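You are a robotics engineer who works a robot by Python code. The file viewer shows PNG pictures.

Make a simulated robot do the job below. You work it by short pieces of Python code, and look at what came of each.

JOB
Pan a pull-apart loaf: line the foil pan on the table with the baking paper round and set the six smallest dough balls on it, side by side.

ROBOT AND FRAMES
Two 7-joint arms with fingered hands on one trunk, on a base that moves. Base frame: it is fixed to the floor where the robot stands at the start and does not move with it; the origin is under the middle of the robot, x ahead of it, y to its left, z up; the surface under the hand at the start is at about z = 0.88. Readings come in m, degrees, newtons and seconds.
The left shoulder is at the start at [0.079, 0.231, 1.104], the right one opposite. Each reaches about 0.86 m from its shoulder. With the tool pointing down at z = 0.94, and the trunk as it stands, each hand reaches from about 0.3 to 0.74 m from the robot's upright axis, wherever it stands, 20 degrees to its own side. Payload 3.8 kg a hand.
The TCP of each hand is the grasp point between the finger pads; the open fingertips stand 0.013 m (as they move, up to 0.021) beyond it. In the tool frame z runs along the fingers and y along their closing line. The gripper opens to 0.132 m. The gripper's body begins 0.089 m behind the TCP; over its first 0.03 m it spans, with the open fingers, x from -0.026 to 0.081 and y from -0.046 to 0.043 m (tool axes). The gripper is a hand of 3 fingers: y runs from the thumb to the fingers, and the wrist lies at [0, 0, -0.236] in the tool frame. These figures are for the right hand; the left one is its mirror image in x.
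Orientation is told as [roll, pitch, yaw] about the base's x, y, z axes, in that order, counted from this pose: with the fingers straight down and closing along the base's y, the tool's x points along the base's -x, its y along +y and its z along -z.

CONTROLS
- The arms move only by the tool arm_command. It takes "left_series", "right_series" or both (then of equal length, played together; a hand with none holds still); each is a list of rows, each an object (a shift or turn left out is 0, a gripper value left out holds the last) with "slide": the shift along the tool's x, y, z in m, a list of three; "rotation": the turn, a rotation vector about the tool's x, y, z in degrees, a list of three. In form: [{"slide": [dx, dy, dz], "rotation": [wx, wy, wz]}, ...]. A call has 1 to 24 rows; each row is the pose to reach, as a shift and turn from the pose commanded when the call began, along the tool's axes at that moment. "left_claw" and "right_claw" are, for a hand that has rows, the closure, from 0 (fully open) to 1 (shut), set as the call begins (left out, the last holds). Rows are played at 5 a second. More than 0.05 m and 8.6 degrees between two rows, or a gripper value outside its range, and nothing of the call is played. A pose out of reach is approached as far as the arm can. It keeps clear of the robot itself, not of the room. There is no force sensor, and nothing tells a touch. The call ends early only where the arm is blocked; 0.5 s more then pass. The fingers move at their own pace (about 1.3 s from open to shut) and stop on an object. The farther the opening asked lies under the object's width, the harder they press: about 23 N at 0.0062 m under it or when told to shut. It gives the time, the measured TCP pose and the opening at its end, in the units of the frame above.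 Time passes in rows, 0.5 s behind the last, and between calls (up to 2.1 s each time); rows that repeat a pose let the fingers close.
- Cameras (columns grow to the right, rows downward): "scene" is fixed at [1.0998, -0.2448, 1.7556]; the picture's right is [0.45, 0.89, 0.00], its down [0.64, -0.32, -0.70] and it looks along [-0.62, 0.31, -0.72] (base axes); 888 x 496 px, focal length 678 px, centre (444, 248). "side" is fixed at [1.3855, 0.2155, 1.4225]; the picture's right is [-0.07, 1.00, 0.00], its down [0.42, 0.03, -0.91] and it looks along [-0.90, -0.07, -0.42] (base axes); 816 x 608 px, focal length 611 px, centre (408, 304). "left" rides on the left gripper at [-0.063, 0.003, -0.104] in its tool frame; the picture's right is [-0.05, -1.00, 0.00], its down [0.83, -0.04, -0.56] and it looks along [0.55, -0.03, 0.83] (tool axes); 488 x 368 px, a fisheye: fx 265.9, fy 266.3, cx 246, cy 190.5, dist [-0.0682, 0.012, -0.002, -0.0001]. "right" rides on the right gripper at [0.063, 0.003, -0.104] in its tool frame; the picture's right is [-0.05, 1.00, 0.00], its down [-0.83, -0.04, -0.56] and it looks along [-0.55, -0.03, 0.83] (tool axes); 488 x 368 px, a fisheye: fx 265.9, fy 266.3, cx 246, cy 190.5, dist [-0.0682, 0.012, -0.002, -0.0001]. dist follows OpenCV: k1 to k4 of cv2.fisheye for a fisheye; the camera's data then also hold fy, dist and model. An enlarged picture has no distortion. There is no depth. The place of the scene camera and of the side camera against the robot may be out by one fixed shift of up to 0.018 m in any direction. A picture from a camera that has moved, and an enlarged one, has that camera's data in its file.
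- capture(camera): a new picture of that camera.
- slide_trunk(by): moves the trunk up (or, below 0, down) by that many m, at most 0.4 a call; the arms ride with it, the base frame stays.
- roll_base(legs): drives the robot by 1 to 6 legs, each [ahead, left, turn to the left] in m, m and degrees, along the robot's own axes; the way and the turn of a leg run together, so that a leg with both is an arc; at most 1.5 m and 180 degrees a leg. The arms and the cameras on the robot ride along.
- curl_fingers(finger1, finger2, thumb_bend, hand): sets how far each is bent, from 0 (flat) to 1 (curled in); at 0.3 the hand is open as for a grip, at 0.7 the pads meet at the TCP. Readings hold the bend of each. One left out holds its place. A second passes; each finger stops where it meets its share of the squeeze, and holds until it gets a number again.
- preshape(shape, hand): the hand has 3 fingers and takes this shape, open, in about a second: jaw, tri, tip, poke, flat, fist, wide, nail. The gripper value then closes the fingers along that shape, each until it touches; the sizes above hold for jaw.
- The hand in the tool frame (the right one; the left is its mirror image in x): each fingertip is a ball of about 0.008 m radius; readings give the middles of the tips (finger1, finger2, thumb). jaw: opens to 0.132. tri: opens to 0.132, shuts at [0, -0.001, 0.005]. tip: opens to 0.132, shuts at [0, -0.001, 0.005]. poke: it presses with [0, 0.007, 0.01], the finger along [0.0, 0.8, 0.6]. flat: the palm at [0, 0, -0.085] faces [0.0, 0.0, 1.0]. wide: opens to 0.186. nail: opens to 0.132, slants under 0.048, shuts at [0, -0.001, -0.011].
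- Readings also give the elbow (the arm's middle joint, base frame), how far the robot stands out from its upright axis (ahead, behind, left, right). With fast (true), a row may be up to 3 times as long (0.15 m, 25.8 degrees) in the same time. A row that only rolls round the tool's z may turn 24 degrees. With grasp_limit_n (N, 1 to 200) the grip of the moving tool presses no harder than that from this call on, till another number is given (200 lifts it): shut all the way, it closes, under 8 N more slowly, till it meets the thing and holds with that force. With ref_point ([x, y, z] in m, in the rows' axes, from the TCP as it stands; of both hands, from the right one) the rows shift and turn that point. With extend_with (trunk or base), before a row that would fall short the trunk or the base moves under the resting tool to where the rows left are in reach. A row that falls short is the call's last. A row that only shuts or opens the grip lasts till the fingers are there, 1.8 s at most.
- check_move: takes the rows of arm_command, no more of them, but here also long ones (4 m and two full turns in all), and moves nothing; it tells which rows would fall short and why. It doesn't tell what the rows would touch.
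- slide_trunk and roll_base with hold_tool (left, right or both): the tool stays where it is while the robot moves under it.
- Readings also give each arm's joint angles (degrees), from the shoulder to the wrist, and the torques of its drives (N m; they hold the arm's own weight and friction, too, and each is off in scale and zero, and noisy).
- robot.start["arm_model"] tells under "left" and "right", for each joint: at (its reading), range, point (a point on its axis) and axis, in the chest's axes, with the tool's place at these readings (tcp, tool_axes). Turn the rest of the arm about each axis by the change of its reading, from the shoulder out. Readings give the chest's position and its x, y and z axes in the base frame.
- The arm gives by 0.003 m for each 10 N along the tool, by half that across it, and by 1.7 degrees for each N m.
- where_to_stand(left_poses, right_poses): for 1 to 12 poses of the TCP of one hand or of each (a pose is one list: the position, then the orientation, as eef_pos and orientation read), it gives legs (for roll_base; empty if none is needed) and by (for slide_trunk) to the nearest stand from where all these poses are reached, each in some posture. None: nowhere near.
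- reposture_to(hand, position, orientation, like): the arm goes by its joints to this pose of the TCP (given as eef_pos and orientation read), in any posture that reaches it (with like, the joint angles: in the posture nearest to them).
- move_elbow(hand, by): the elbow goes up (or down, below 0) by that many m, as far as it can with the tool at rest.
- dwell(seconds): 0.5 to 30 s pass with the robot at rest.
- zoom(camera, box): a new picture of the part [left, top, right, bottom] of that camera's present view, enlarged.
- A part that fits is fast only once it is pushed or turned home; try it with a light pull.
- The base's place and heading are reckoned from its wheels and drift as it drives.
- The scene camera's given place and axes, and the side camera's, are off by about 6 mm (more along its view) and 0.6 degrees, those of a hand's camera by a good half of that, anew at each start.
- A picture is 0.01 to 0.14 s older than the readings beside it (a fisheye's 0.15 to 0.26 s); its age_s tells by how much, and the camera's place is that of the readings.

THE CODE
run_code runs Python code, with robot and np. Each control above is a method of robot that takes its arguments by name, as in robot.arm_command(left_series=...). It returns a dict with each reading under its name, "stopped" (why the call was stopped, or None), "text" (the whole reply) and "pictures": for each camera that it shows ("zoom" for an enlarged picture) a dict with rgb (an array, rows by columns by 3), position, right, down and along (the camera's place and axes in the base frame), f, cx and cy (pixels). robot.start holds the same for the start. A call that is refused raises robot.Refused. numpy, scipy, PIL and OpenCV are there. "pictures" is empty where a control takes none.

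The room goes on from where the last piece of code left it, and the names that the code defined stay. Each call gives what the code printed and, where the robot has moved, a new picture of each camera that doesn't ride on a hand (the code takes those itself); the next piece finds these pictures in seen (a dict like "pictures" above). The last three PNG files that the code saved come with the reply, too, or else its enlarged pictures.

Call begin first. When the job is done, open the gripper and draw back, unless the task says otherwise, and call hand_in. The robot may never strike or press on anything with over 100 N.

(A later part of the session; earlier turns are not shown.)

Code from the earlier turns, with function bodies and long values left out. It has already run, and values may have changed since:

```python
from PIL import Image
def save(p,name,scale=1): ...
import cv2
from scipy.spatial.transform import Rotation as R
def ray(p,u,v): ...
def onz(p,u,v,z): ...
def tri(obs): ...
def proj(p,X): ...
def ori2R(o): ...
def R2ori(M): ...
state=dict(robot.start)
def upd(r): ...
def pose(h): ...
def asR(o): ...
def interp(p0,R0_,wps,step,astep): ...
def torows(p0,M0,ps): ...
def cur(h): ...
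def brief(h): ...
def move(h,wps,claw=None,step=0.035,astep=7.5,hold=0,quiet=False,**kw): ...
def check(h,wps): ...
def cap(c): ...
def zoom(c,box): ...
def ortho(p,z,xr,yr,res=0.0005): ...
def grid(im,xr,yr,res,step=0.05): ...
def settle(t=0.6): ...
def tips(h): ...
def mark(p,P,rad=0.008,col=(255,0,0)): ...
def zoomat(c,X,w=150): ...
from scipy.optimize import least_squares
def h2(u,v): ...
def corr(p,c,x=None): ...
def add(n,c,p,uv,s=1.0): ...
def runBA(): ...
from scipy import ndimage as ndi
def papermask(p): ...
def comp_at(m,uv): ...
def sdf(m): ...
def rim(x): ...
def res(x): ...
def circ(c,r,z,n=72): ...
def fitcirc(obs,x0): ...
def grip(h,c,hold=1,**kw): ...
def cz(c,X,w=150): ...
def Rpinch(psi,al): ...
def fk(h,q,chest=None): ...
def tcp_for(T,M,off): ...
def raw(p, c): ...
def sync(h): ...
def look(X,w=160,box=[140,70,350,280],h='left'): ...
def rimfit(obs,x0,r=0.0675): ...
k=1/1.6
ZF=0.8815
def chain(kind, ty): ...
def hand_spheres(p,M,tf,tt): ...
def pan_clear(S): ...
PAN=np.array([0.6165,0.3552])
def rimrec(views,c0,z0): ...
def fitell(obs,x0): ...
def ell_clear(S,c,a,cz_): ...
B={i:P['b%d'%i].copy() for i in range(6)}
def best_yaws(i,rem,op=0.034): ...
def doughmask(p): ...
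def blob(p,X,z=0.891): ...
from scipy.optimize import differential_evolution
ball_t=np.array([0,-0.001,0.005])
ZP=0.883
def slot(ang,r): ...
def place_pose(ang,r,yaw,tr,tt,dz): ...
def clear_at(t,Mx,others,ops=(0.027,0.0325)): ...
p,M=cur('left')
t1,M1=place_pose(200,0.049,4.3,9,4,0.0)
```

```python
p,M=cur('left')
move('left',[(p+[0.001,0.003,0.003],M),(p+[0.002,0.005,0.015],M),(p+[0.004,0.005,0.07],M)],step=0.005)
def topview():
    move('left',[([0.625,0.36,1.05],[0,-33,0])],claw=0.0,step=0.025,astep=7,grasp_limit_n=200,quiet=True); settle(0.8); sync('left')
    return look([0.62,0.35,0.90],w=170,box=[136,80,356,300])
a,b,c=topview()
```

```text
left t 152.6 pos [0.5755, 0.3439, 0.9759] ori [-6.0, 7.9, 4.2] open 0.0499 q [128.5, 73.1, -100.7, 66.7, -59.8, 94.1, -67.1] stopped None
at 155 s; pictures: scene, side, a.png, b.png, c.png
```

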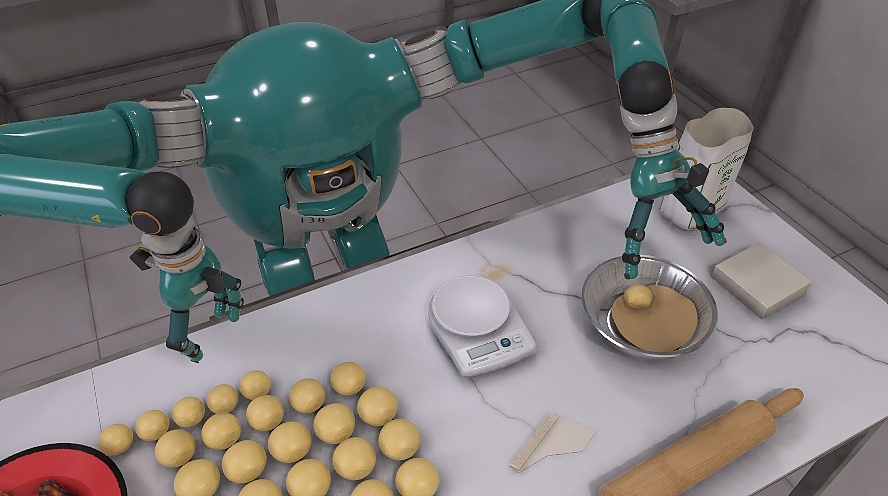

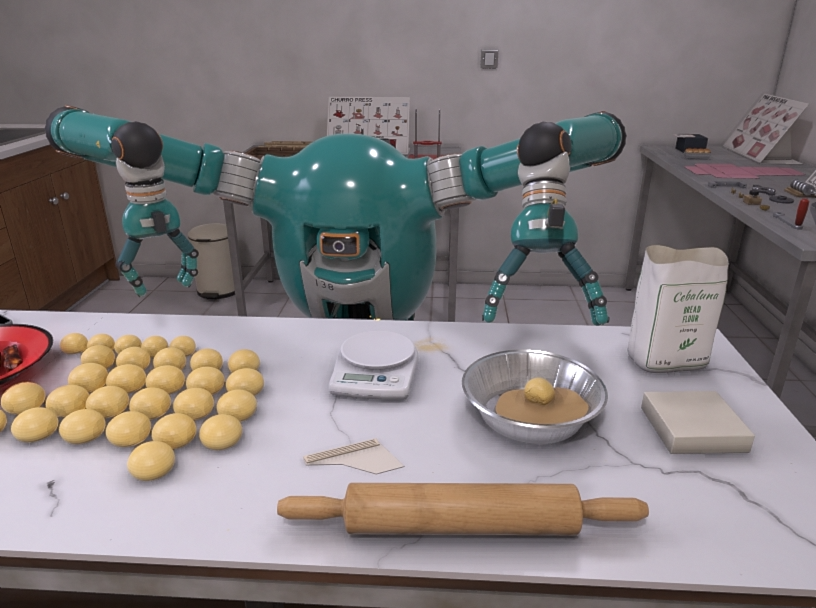

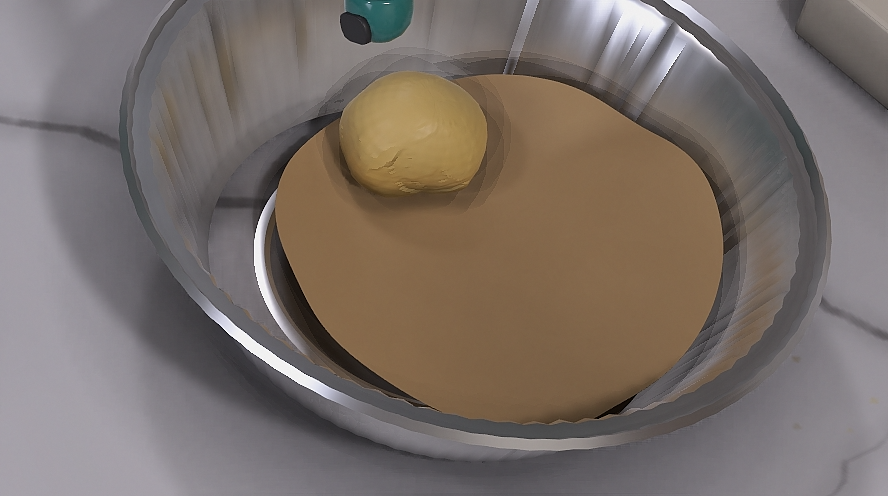

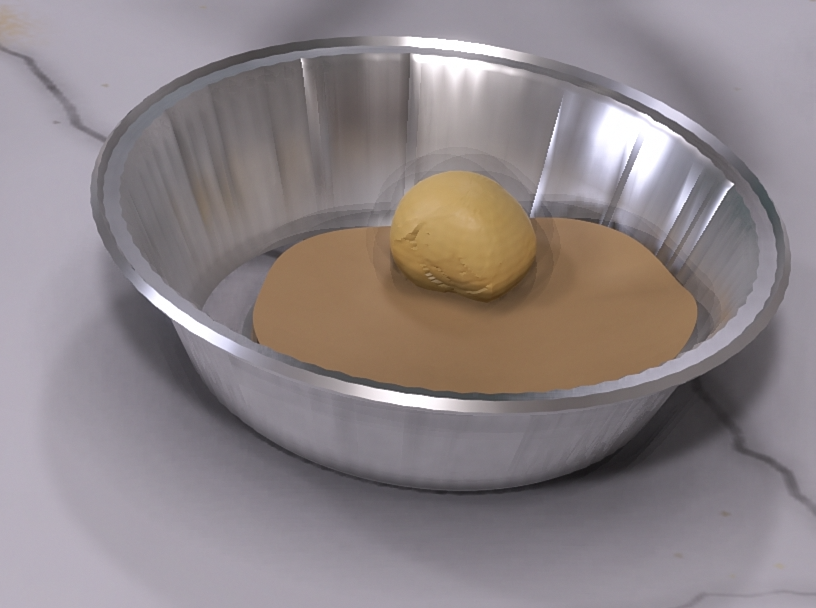

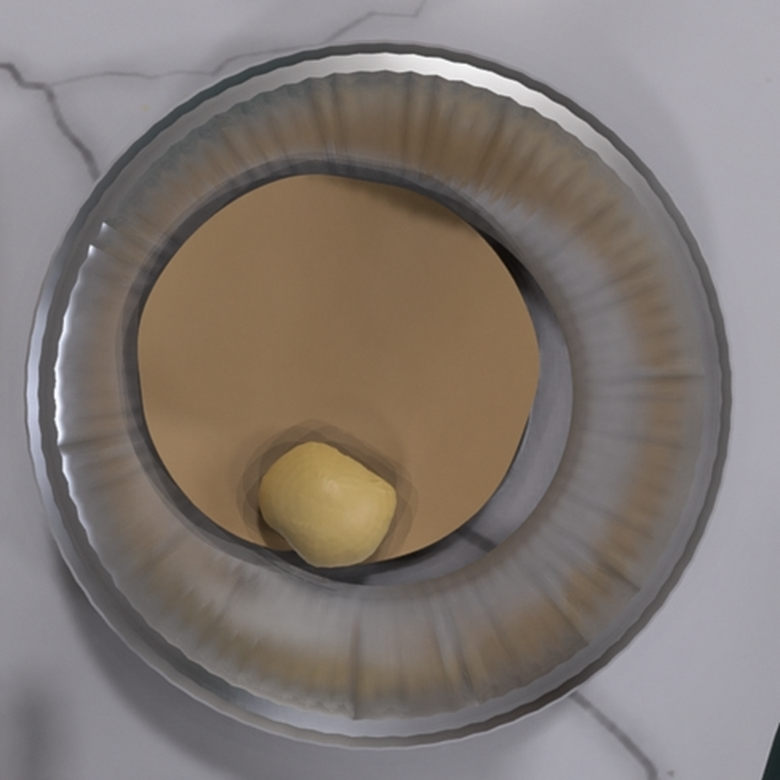

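```python
print('ball',tri([(a,413,133),(b,463,235),(c,328*k,503*k)]))
def outline(c,seed,n=24):
    m=comp_at(papermask(c),seed).astype(np.uint8)
    cn=max(cv2.findContours(m,cv2.RETR_EXTERNAL,cv2.CHAIN_APPROX_NONE)[0],key=len)[:,0]
    return cn[::max(1,len(cn)//n)]
out=[(320,174),(400,183),(470,220),(520,290),(540,375),(520,455),(470,522),(400,557),(270,550),(195,505),(150,430),(138,345),(160,275),(230,202)]
def heights(a,b,c,out):
    imb=np.asarray(b['rgb']).astype(np.uint8).copy(); ima=np.asarray(a['rgb']).astype(np.uint8).copy()
    for zz_,col in [(0.882,(255,0,0)),(0.892,(0,255,0)),(0.902,(0,0,255)),(0.912,(255,0,255))]:
        Q=np.array([onz(c,u*k,v*k,zz_) for u,v in out])
        for im,v in ((ima,a),(imb,b)):
            for q in proj(v,Q): cv2.circle(im,(int(q[0]),int(q[1])),3,col,-1)
    Image.fromarray(ima).save('a.png');Image.fromarray(imb).save('b.png')
heights(a,b,c,out)
settle(4); c2=corr(zoom('left',[136,80,356,300]),'left'); Image.fromarray(np.hstack([c['rgb'],c2['rgb']]).astype(np.uint8)).save('c.png')
```

```text
ball (array([0.5768, 0.3711, 0.8992]), [0.0001, 0.0002, 0.0002])
at 159 s; pictures: scene, side, a.png, b.png, c.png
```

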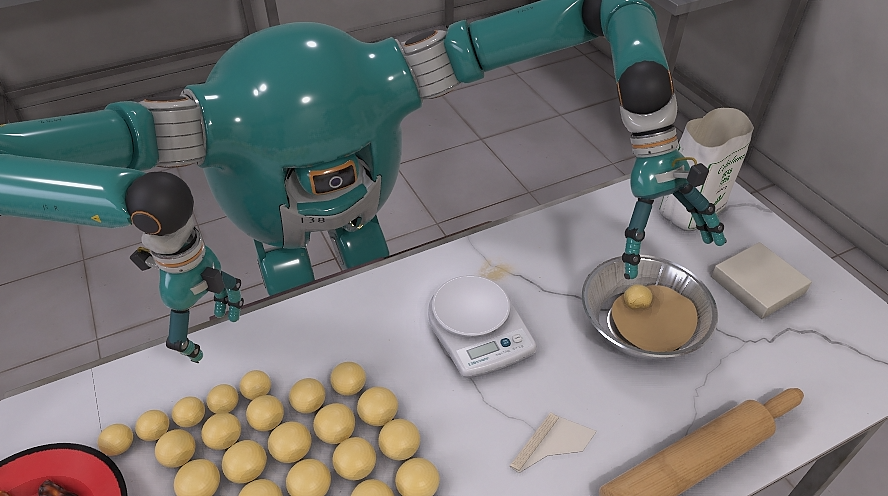

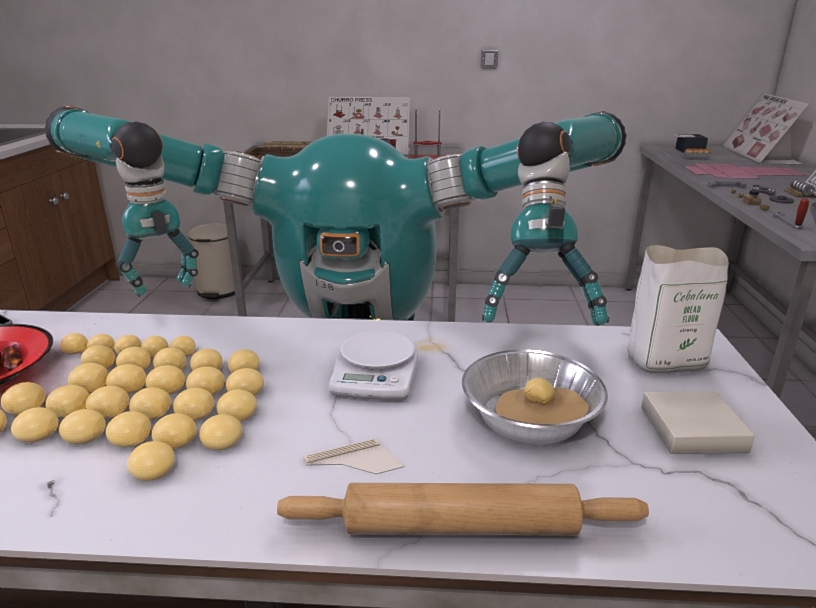

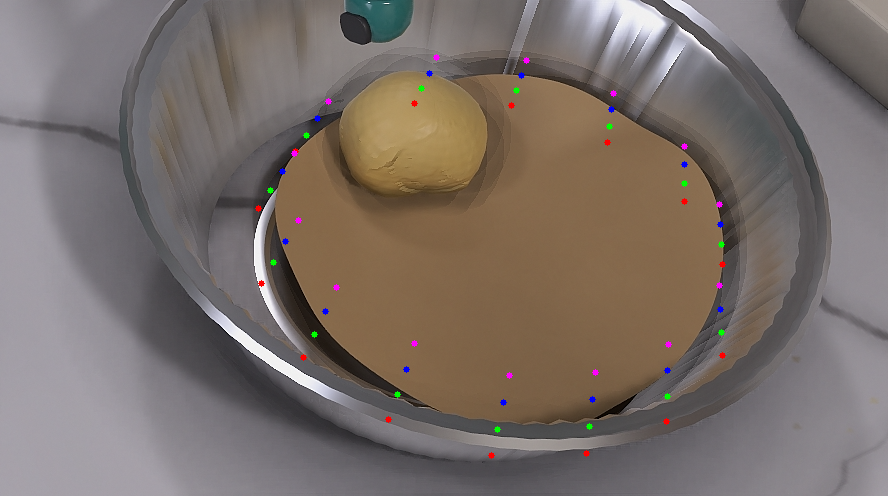

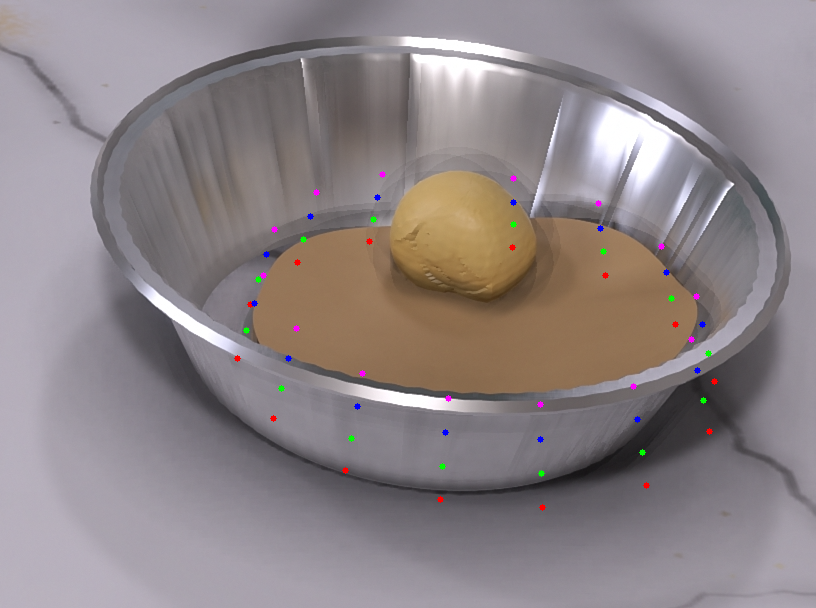

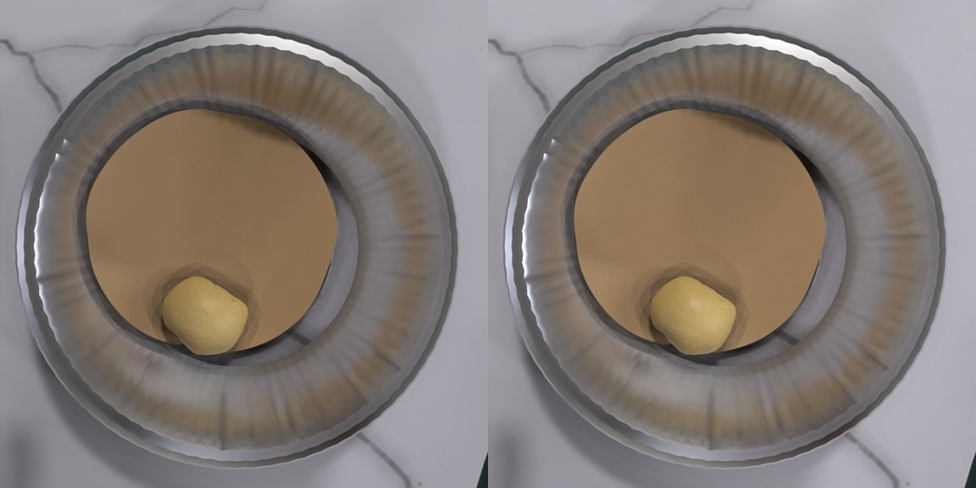

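```python
def panfit(c,z=0.934):
    # outer rim in the top view: radial search for the dark outer edge
    g=cv2.GaussianBlur(cv2.cvtColor(np.asarray(c['rgb']).astype(np.uint8),cv2.COLOR_RGB2GRAY).astype(np.float32),(0,0),0.8)
    pts=[]
    for t in np.linspace(0,2*np.pi,72,endpoint=False):
        rr=np.arange(0.098,0.113,0.0002); Q=np.c_[PAN[0]+rr*np.cos(t),PAN[1]+rr*np.sin(t),np.full(len(rr),z)]
        uv=proj(c,Q)
        if uv.min()<2 or uv.max()>g.shape[0]-3: continue
        v=ndi.map_coordinates(g,[uv[:,1],uv[:,0]],order=1); d=np.gradient(v); pts.append(Q[np.argmax(d),:2])
    pts=np.array(pts)
    s=least_squares(lambda x:(np.linalg.norm(pts-x[:2],axis=1)-x[2])*1000,[*PAN,0.104],loss='cauchy',f_scale=0.4,x_scale=0.001)
    return s.x
pf=panfit(c); print(pf); PAN=pf[:2]
for (u,v),zz_ in zip(out,[0.897,0.893,0.892,0.897,0.90,0.897,0.895,0.888,0.897,0.904,0.905,0.91,0.908,0.904]):
    q=onz(c,u*k,v*k,zz_); d=q[:2]-PAN; print(q,round(np.hypot(*d),4),round(np.degrees(np.arctan2(d[1],d[0]))),'wall',round(0.068+(zz_-ZF)*0.523,4))
```

```text
[0.6143 0.355  0.1035]
[0.6876 0.3799 0.897 ] 0.0774 19 wall 0.0761
[0.6872 0.3526 0.893 ] 0.073 -2 wall 0.074
[0.6762 0.3277 0.892 ] 0.0677 -24 wall 0.0735
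[0.6524 0.3099 0.897 ] 0.0591 -50 wall 0.0761
[0.6239 0.302  0.9   ] 0.0539 -80 wall 0.0777
[0.5963 0.3066 0.897 ] 0.0516 -110 wall 0.0761
[0.5723 0.3221 0.895 ] 0.0534 -142 wall 0.0751
[0.5575 0.3451 0.888 ] 0.0576 -170 wall 0.0714
[0.5595 0.3897 0.897 ] 0.0648 148 wall 0.0761
[0.5746 0.4144 0.904 ] 0.0714 124 wall 0.0798
[0.5985 0.4301 0.905 ] 0.0767 102 wall 0.0803
[0.626  0.4341 0.91  ] 0.0799 82 wall 0.0829
[0.6491 0.4288 0.908 ] 0.0815 65 wall 0.0819
[0.6748 0.4083 0.904 ] 0.0806 41 wall 0.0798
at 159 s; pictures: none, as the robot has not moved
```

```python
Md=ori2R([0,0,25]); D0p=np.array([0.638,0.376])
S=hand_spheres(np.r_[D0p,0.897],Md,0.008,0.008); print(pan_clear(S[S[:,2]>0.897]),ell_clear(S,np.array([0.5768,0.3711,0.899]),0.024,0.018))
move('left',[(np.r_[D0p,0.97],Md)],claw=0.97,step=0.02,astep=6,grasp_limit_n=200); settle(1.0); sync('left'); print(state['left_opening'],state['left_fingertips'])
move('left',[(np.r_[D0p,0.925],Md)],step=0.01); settle(0.5); sync('left')
move('left',[(np.r_[D0p,0.904],Md)],step=0.004); settle(0.5)
def jac_force(h,dtau):
    q=np.array(state[h+'_joint angles']); J=np.zeros((3,7)); p0=fk(h,q)[0]
    for i in range(7):
        dq=q.copy(); dq[i]+=0.1; J[:,i]=(fk(h,dq)[0]-p0)/np.radians(0.1)
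    return J
J=jac_force('left',None); print(J[2])
tau0=None
for zz_ in np.arange(0.903,0.8945,-0.001):
    move('left',[(np.r_[D0p,zz_],Md)],quiet=True); settle(0.5)
    tau=np.array(state['left_joint torques'])
    if tau0 is None: tau0=tau
    fz=-(J[2]@(tau-tau0))/(J[2]@J[2])
    print(round(zz_,4),state['left_eef_pos'],tau,round(fz,2),np.array(state['left_fingertips'])[:,2])
    if fz>1.2: break
a,b,c=look([0.61,0.35,0.91],w=170,box=[100,0,400,300])
```

```text
0.007946153846153955 0.012569235022495465
left t 160.8 pos [0.6379, 0.3764, 0.9692] ori [-0.2, 0.2, 25.0] open 0.0898 q [129.1, 66.1, -104.8, 52.7, -64.6, 89.6, -54.6] stopped None
0.0639 [[-0.0118, 0.0352, 0.0048], [0.0119, 0.0379, 0.005], [-0.0004, -0.0441, 0.0037]]
left t 163.3 pos [0.6371, 0.3763, 0.9245] ori [-0.2, 0.1, 25.0] open 0.0177 q [125.0, 66.9, -104.6, 56.6, -65.4, 84.3, -52.8] stopped None
left t 165.4 pos [0.6378, 0.3741, 0.9043] ori [0.3, -0.1, 25.0] open 0.0035 q [123.0, 66.5, -104.7, 57.3, -66.0, 82.2, -52.3] stopped None
[ 0.5291  0.117   0.2374 -0.125  -0.0008  0.0009 -0.    ]
0.903 [0.6386, 0.376, 0.9044] [15.29  2.46  4.17 -2.98  0.04  0.05  0.02] -0.0 [0.0043 0.0047 0.004 ]
0.902 [0.6389, 0.3778, 0.902] [15.51  2.62  4.21 -2.89  0.02  0.05  0.04] -0.36 [0.0043 0.0047 0.004 ]
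0.901 [0.6398, 0.3771, 0.9007] [15.36  2.52  4.23 -2.97  0.04  0.05  0.03] -0.16 [0.0043 0.0047 0.004 ]
0.9 [0.6392, 0.3761, 0.8996] [15.51  2.17  4.17 -2.91  0.03  0.03  0.03] -0.2 [0.0043 0.0047 0.004 ]
0.899 [0.6388, 0.3762, 0.8994] [15.33  2.59  4.24 -2.99  0.05  0.04  0.03] -0.15 [0.0043 0.0047 0.004 ]
0.898 [0.6397, 0.3759, 0.8978] [14.77  2.2   3.91 -2.8   0.03  0.06  0.02] 1.07 [0.0043 0.0047 0.004 ]
0.897 [0.6396, 0.3757, 0.8977] [14.12  2.88  3.53 -2.56  0.01  0.1   0.02] 2.12 [0.0043 0.0047 0.004 ]
at 173 s; pictures: scene, side, a.png, b.png, c.png
```

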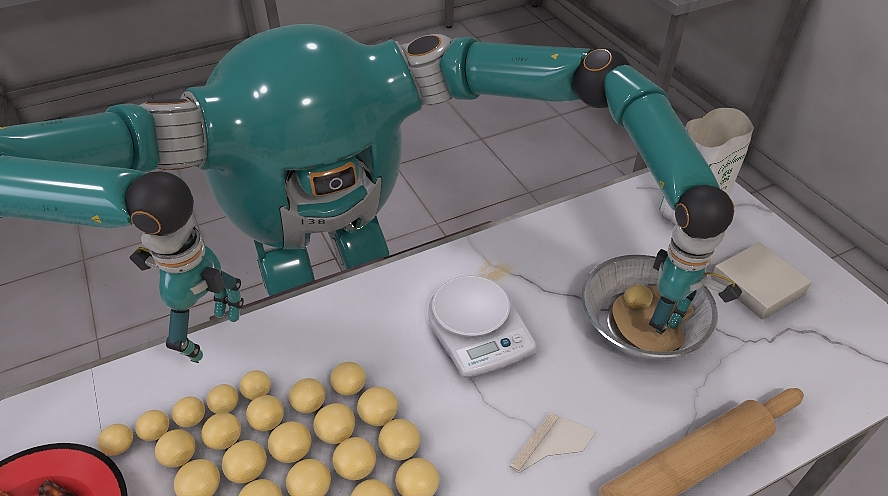

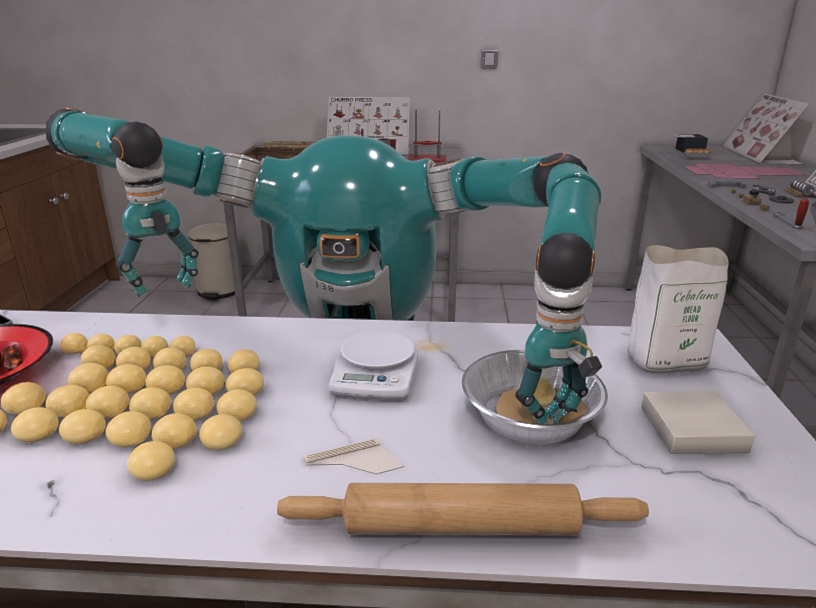

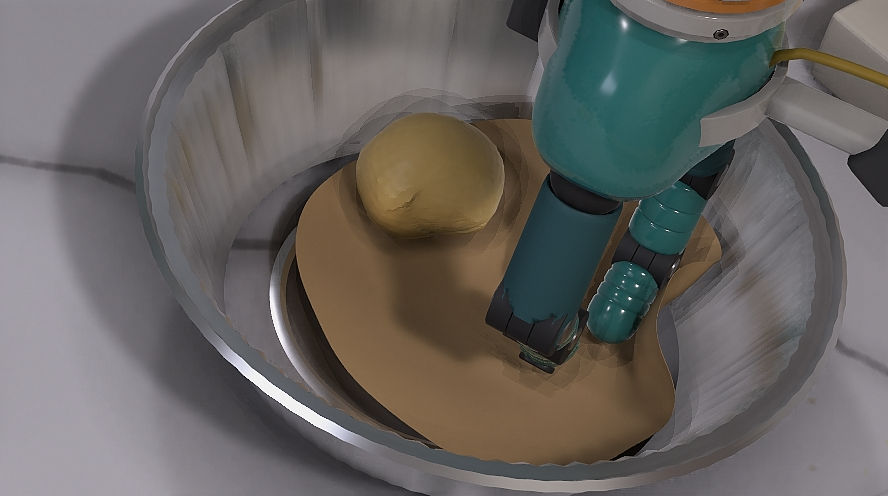

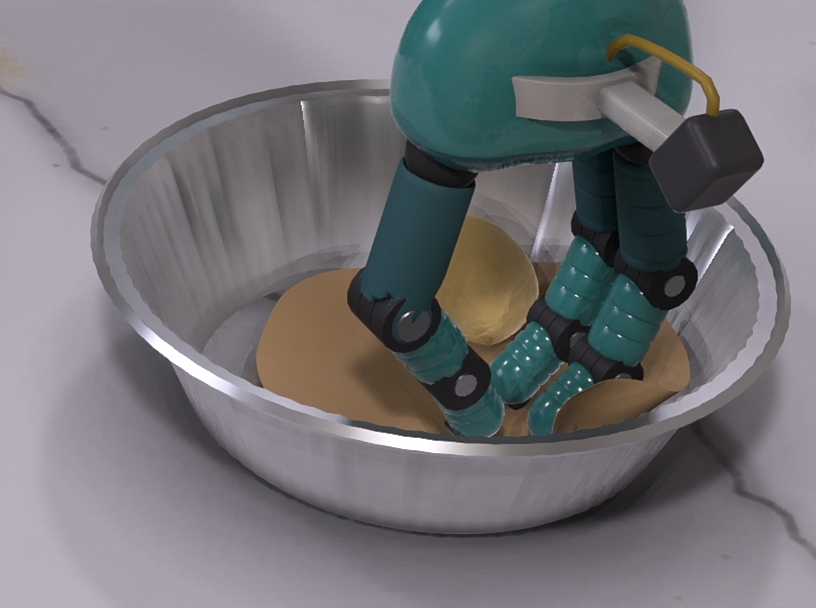

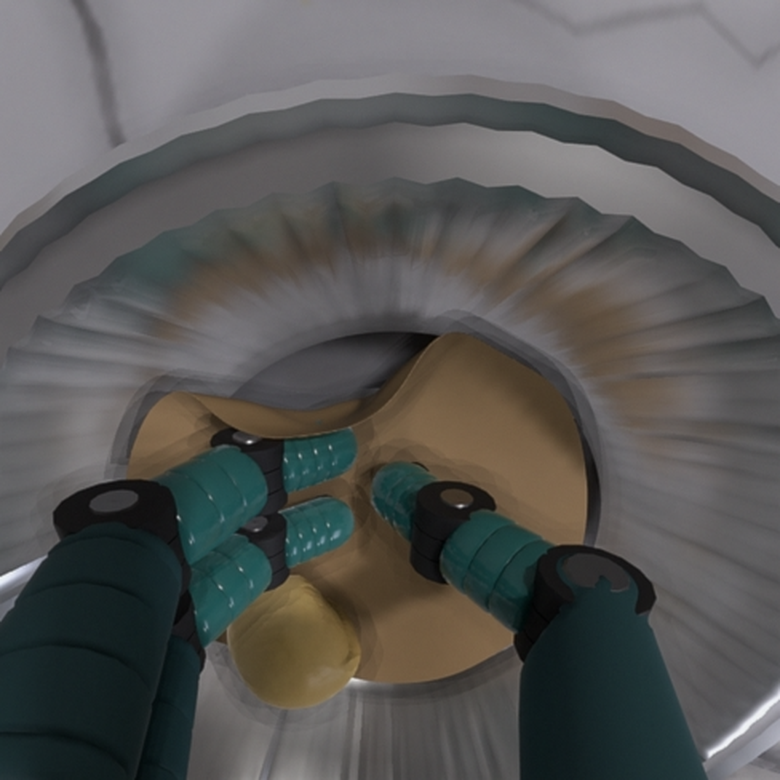

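```python
move('left',[(np.r_[D0p,0.8978],Md),(np.r_[D0p+[-0.008,-0.013],0.8978],Md)],step=0.002); settle(0.8)
tau=np.array(state['left_joint torques']); print(-(J[2]@(tau-tau0))/(J[2]@J[2]))
a,b,c=look([0.61,0.35,0.91],w=170,box=[100,0,400,300])
```

```text
left t 175.4 pos [0.6319, 0.3639, 0.8986] ori [0.3, -0.1, 24.8] open 0.0038 q [123.3, 67.5, -104.7, 61.8, -66.7, 80.9, -49.0] stopped None
2.8705335514899093
at 176 s; pictures: scene, side, a.png, b.png, c.png
```

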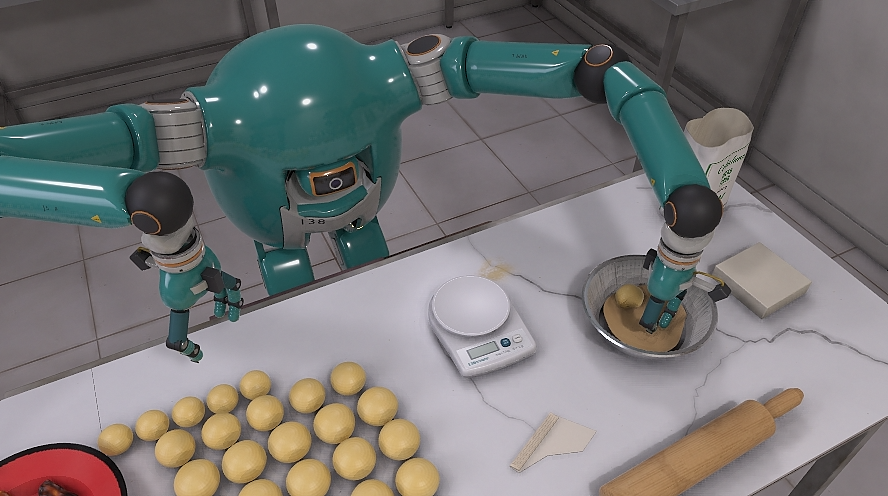

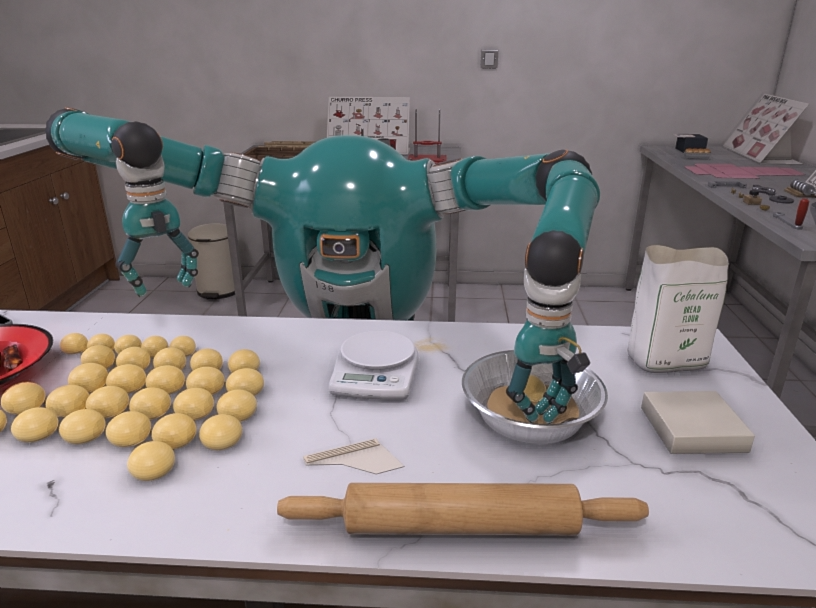

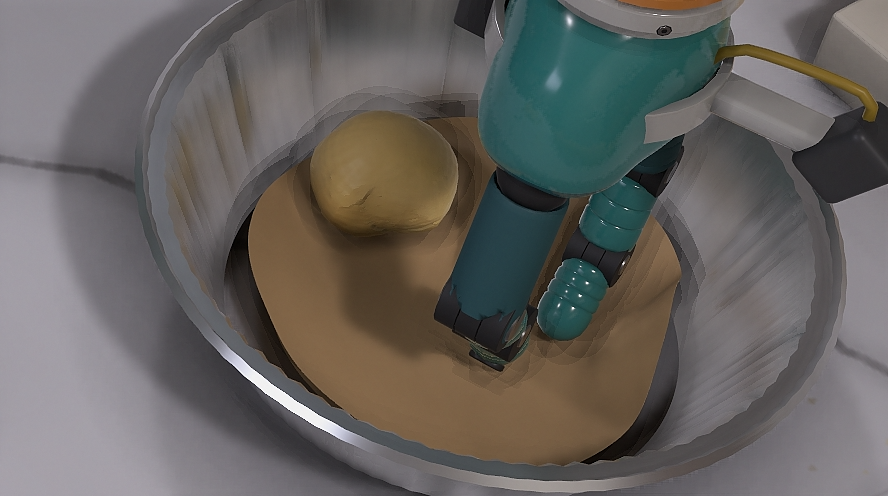

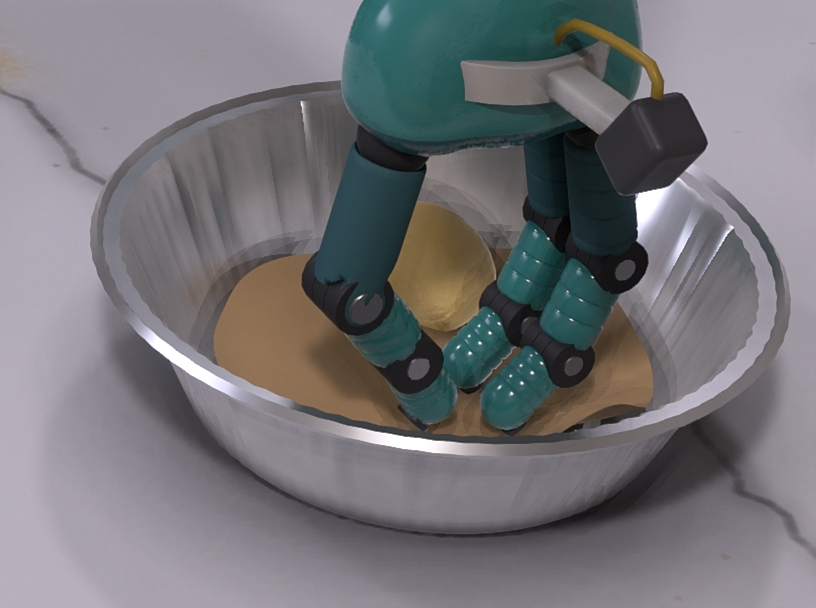

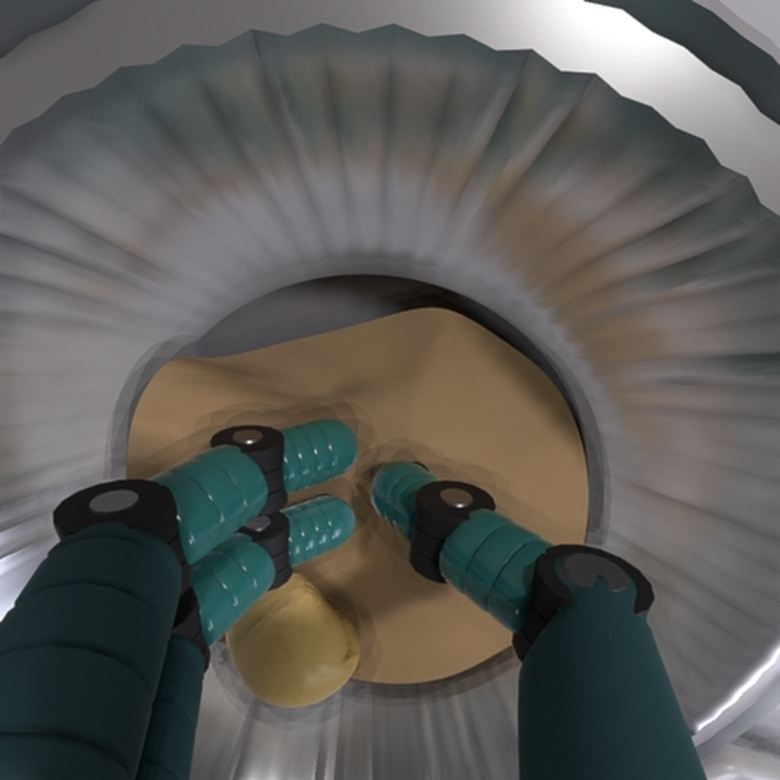

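```python
p,M=cur('left')
move('left',[(p+[0,0,0.012],M)],step=0.003,quiet=True)
move('left',[(p+[0,0,0.08],M)],step=0.015)
a,b,c=topview(); print(panfit(c))
```

```text
left t 178.9 pos [0.632, 0.3637, 0.9772] ori [0.3, 0.0, 24.8] open 0.0021 q [129.2, 66.8, -103.5, 56.8, -65.9, 89.8, -51.0] stopped None
[0.6138 0.355  0.1036]
at 182 s; pictures: scene, side, a.png, b.png, c.png
```

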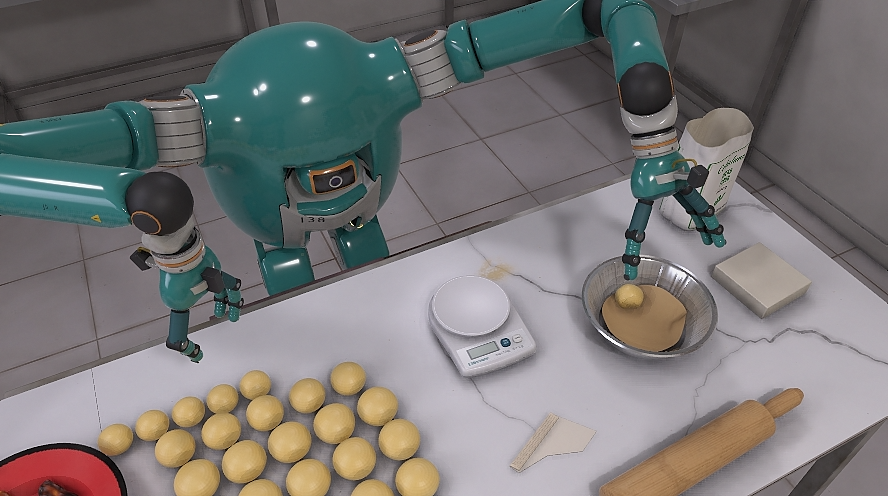

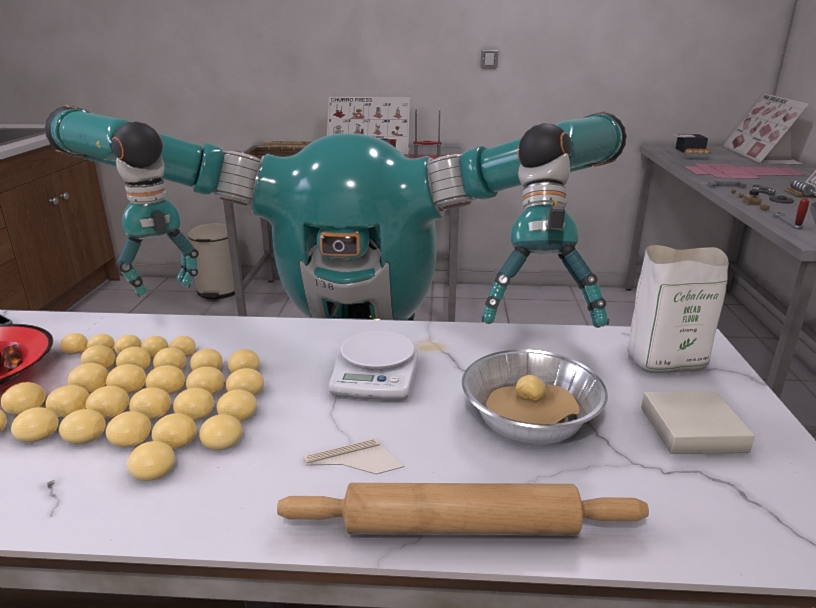

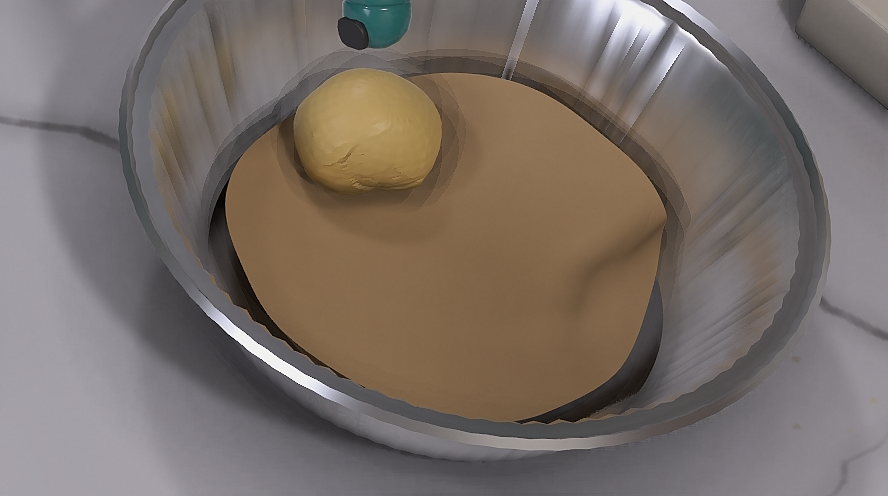

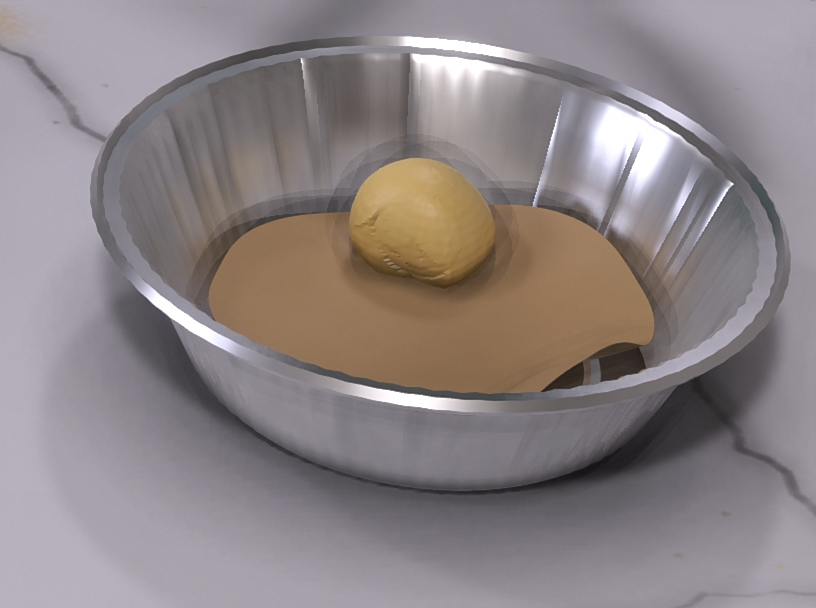

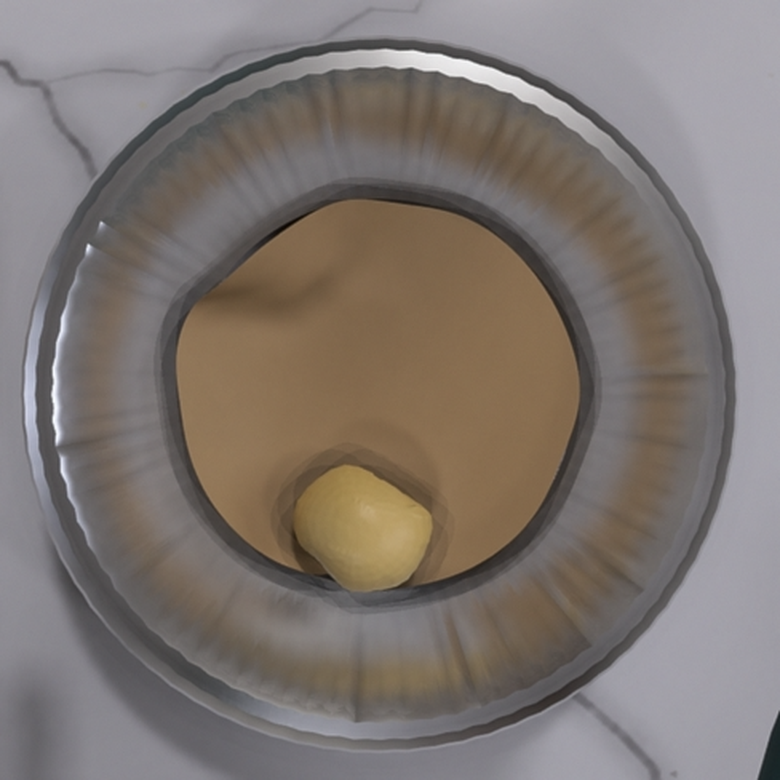

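```python
PAN=np.array([0.614,0.355])
print('ball1',tri([(a,368,130),(b,422,222),(c,362*k,527*k)]))
def seeball(h,X):
    cc=corr(zoom(h,[136,40,356,260]),h); return cc
def ellcentre(p,X,z):
    # centre of an ellipsoid (a=0.0225,c=0.018) at height z from the free part of its outline
    g=np.asarray(p['rgb']).astype(np.float32); m=doughmask(p)>0
    u0=proj(p,X)[0]; d=(X-p['position'])@p['along']; r0=0.0225*p['f']/d; pts=[]
    for t in np.linspace(0,2*np.pi,60,endpoint=False):
        rr=np.arange(0.6*r0,1.45*r0,0.5); uu=u0[0]+rr*np.cos(t); vv=u0[1]+rr*np.sin(t)
        if uu.min()<0 or vv.min()<0 or uu.max()>m.shape[1]-1 or vv.max()>m.shape[0]-1: continue
        s=m[vv.astype(int),uu.astype(int)]
        if s[0] and not s.all():
            j=np.argmin(s); col=g[int(vv[min(j+6,len(rr)-1)]),int(uu[min(j+6,len(rr)-1)])]
            if col[1]-col[0]<8: pts.append((uu[j]-0.5,vv[j]-0.5))
    sc=np.array([0.0225,0.0225,0.018])
    def rs(x):
        out=[]
        for q in pts:
            o,dd=ray(p,*q); o=(o-np.r_[x,z])/sc; dd=dd/sc; dd/=np.linalg.norm(dd); out.append((np.linalg.norm(o-(o@dd)*dd)-1)*20)
        return np.array(out)
    s=least_squares(rs,X[:2],loss='cauchy',f_scale=0.5,x_scale=0.001)
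    return s.x,len(pts),round(float(np.median(np.abs(s.fun))),2)
def pick_hover(i,yaw,op=0.0515):
    Mg=ori2R([0,0,yaw]); t=np.r_[B[i][:2],0.8955]
    move('right',[(t+[0,0,0.07],Mg)],claw=1-op/0.132,grasp_limit_n=200,quiet=True); settle(); sync('right')
    move('right',[(t+[0,0,0.035],Mg)],step=0.01,quiet=True); settle(); sync('right')
    cc=seeball('right',B[i]); e=ellcentre(cc,B[i],0.889); print('ball',i,B[i],e,state['right_opening'])
    xy=(e[0]+B[i][:2])/2 if np.linalg.norm(e[0]-B[i][:2])<0.003 else e[0]
    t=np.r_[xy,0.8955]
    Tg=t+np.array([[0.012,0.034,0.005],[-0.012,0.034,0.005],[0,-0.035,0.004]])@Mg.T
    Image.fromarray(cv2.resize(mark(cc,Tg,0.0088),None,fx=1.5,fy=1.5)).save('a.png')
    return t,Mg
t,Mg=pick_hover(4,46)
```

```text
ball1 (array([0.569 , 0.3594, 0.8986]), [0.0002, 0.0002, 0.0001])
ball 4 [ 0.4592 -0.2387  0.8884] (array([ 0.4611, -0.2385]), 60, 0.16) 0.0513
at 185 s; pictures: scene, side, a.png
```

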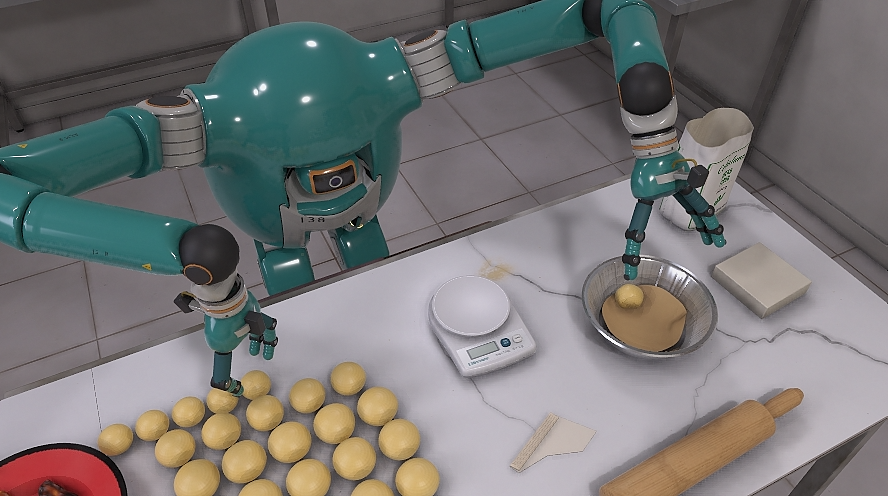

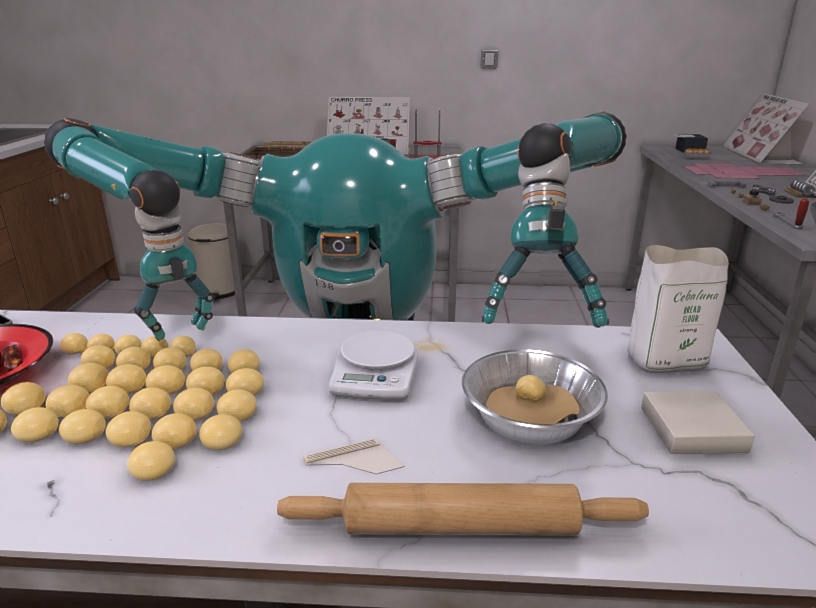

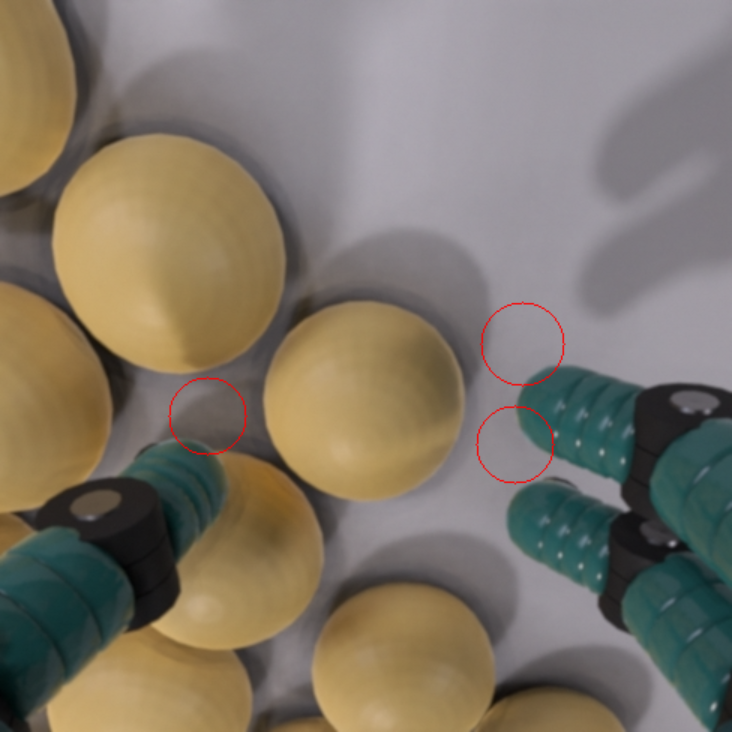

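```python
def pick_down(h,t,Mg,op=0.039,lim=1.5,lift=0.04):
    move(h,[(t,Mg)],step=0.005,quiet=True); settle(0.5); brief(h)
    grip(h,1-op/0.132,grasp_limit_n=lim); settle(1.0); print('closed',state[h+'_opening'],state[h+'_fingertips'])
    move(h,[(t+[0,0,0.009],Mg)],step=0.003,quiet=True)
    move(h,[(t+[0,0,lift],Mg)],step=0.008,quiet=True); settle(0.8); print('lifted',state[h+'_opening'])
pick_down('right',t,Mg,lift=0.02)
a,b,c=look(B[4]+[0,0,0.03],w=150,box=[156,100,336,280],h='right')
```

```text
right t 187.3 pos [0.4616, -0.2396, 0.8958] ori [0.0, 0.0, 45.9] open 0.0513 q [126.2, 81.2, -99.0, 116.2, 103.6, -75.9, -77.9] stopped None
closed 0.0397 [[0.0117, 0.0283, 0.0044], [-0.0127, 0.0282, 0.0047], [0.0003, -0.0288, 0.0045]]
lifted 0.0395
at 192 s; pictures: scene, side, a.png, b.png, c.png
```

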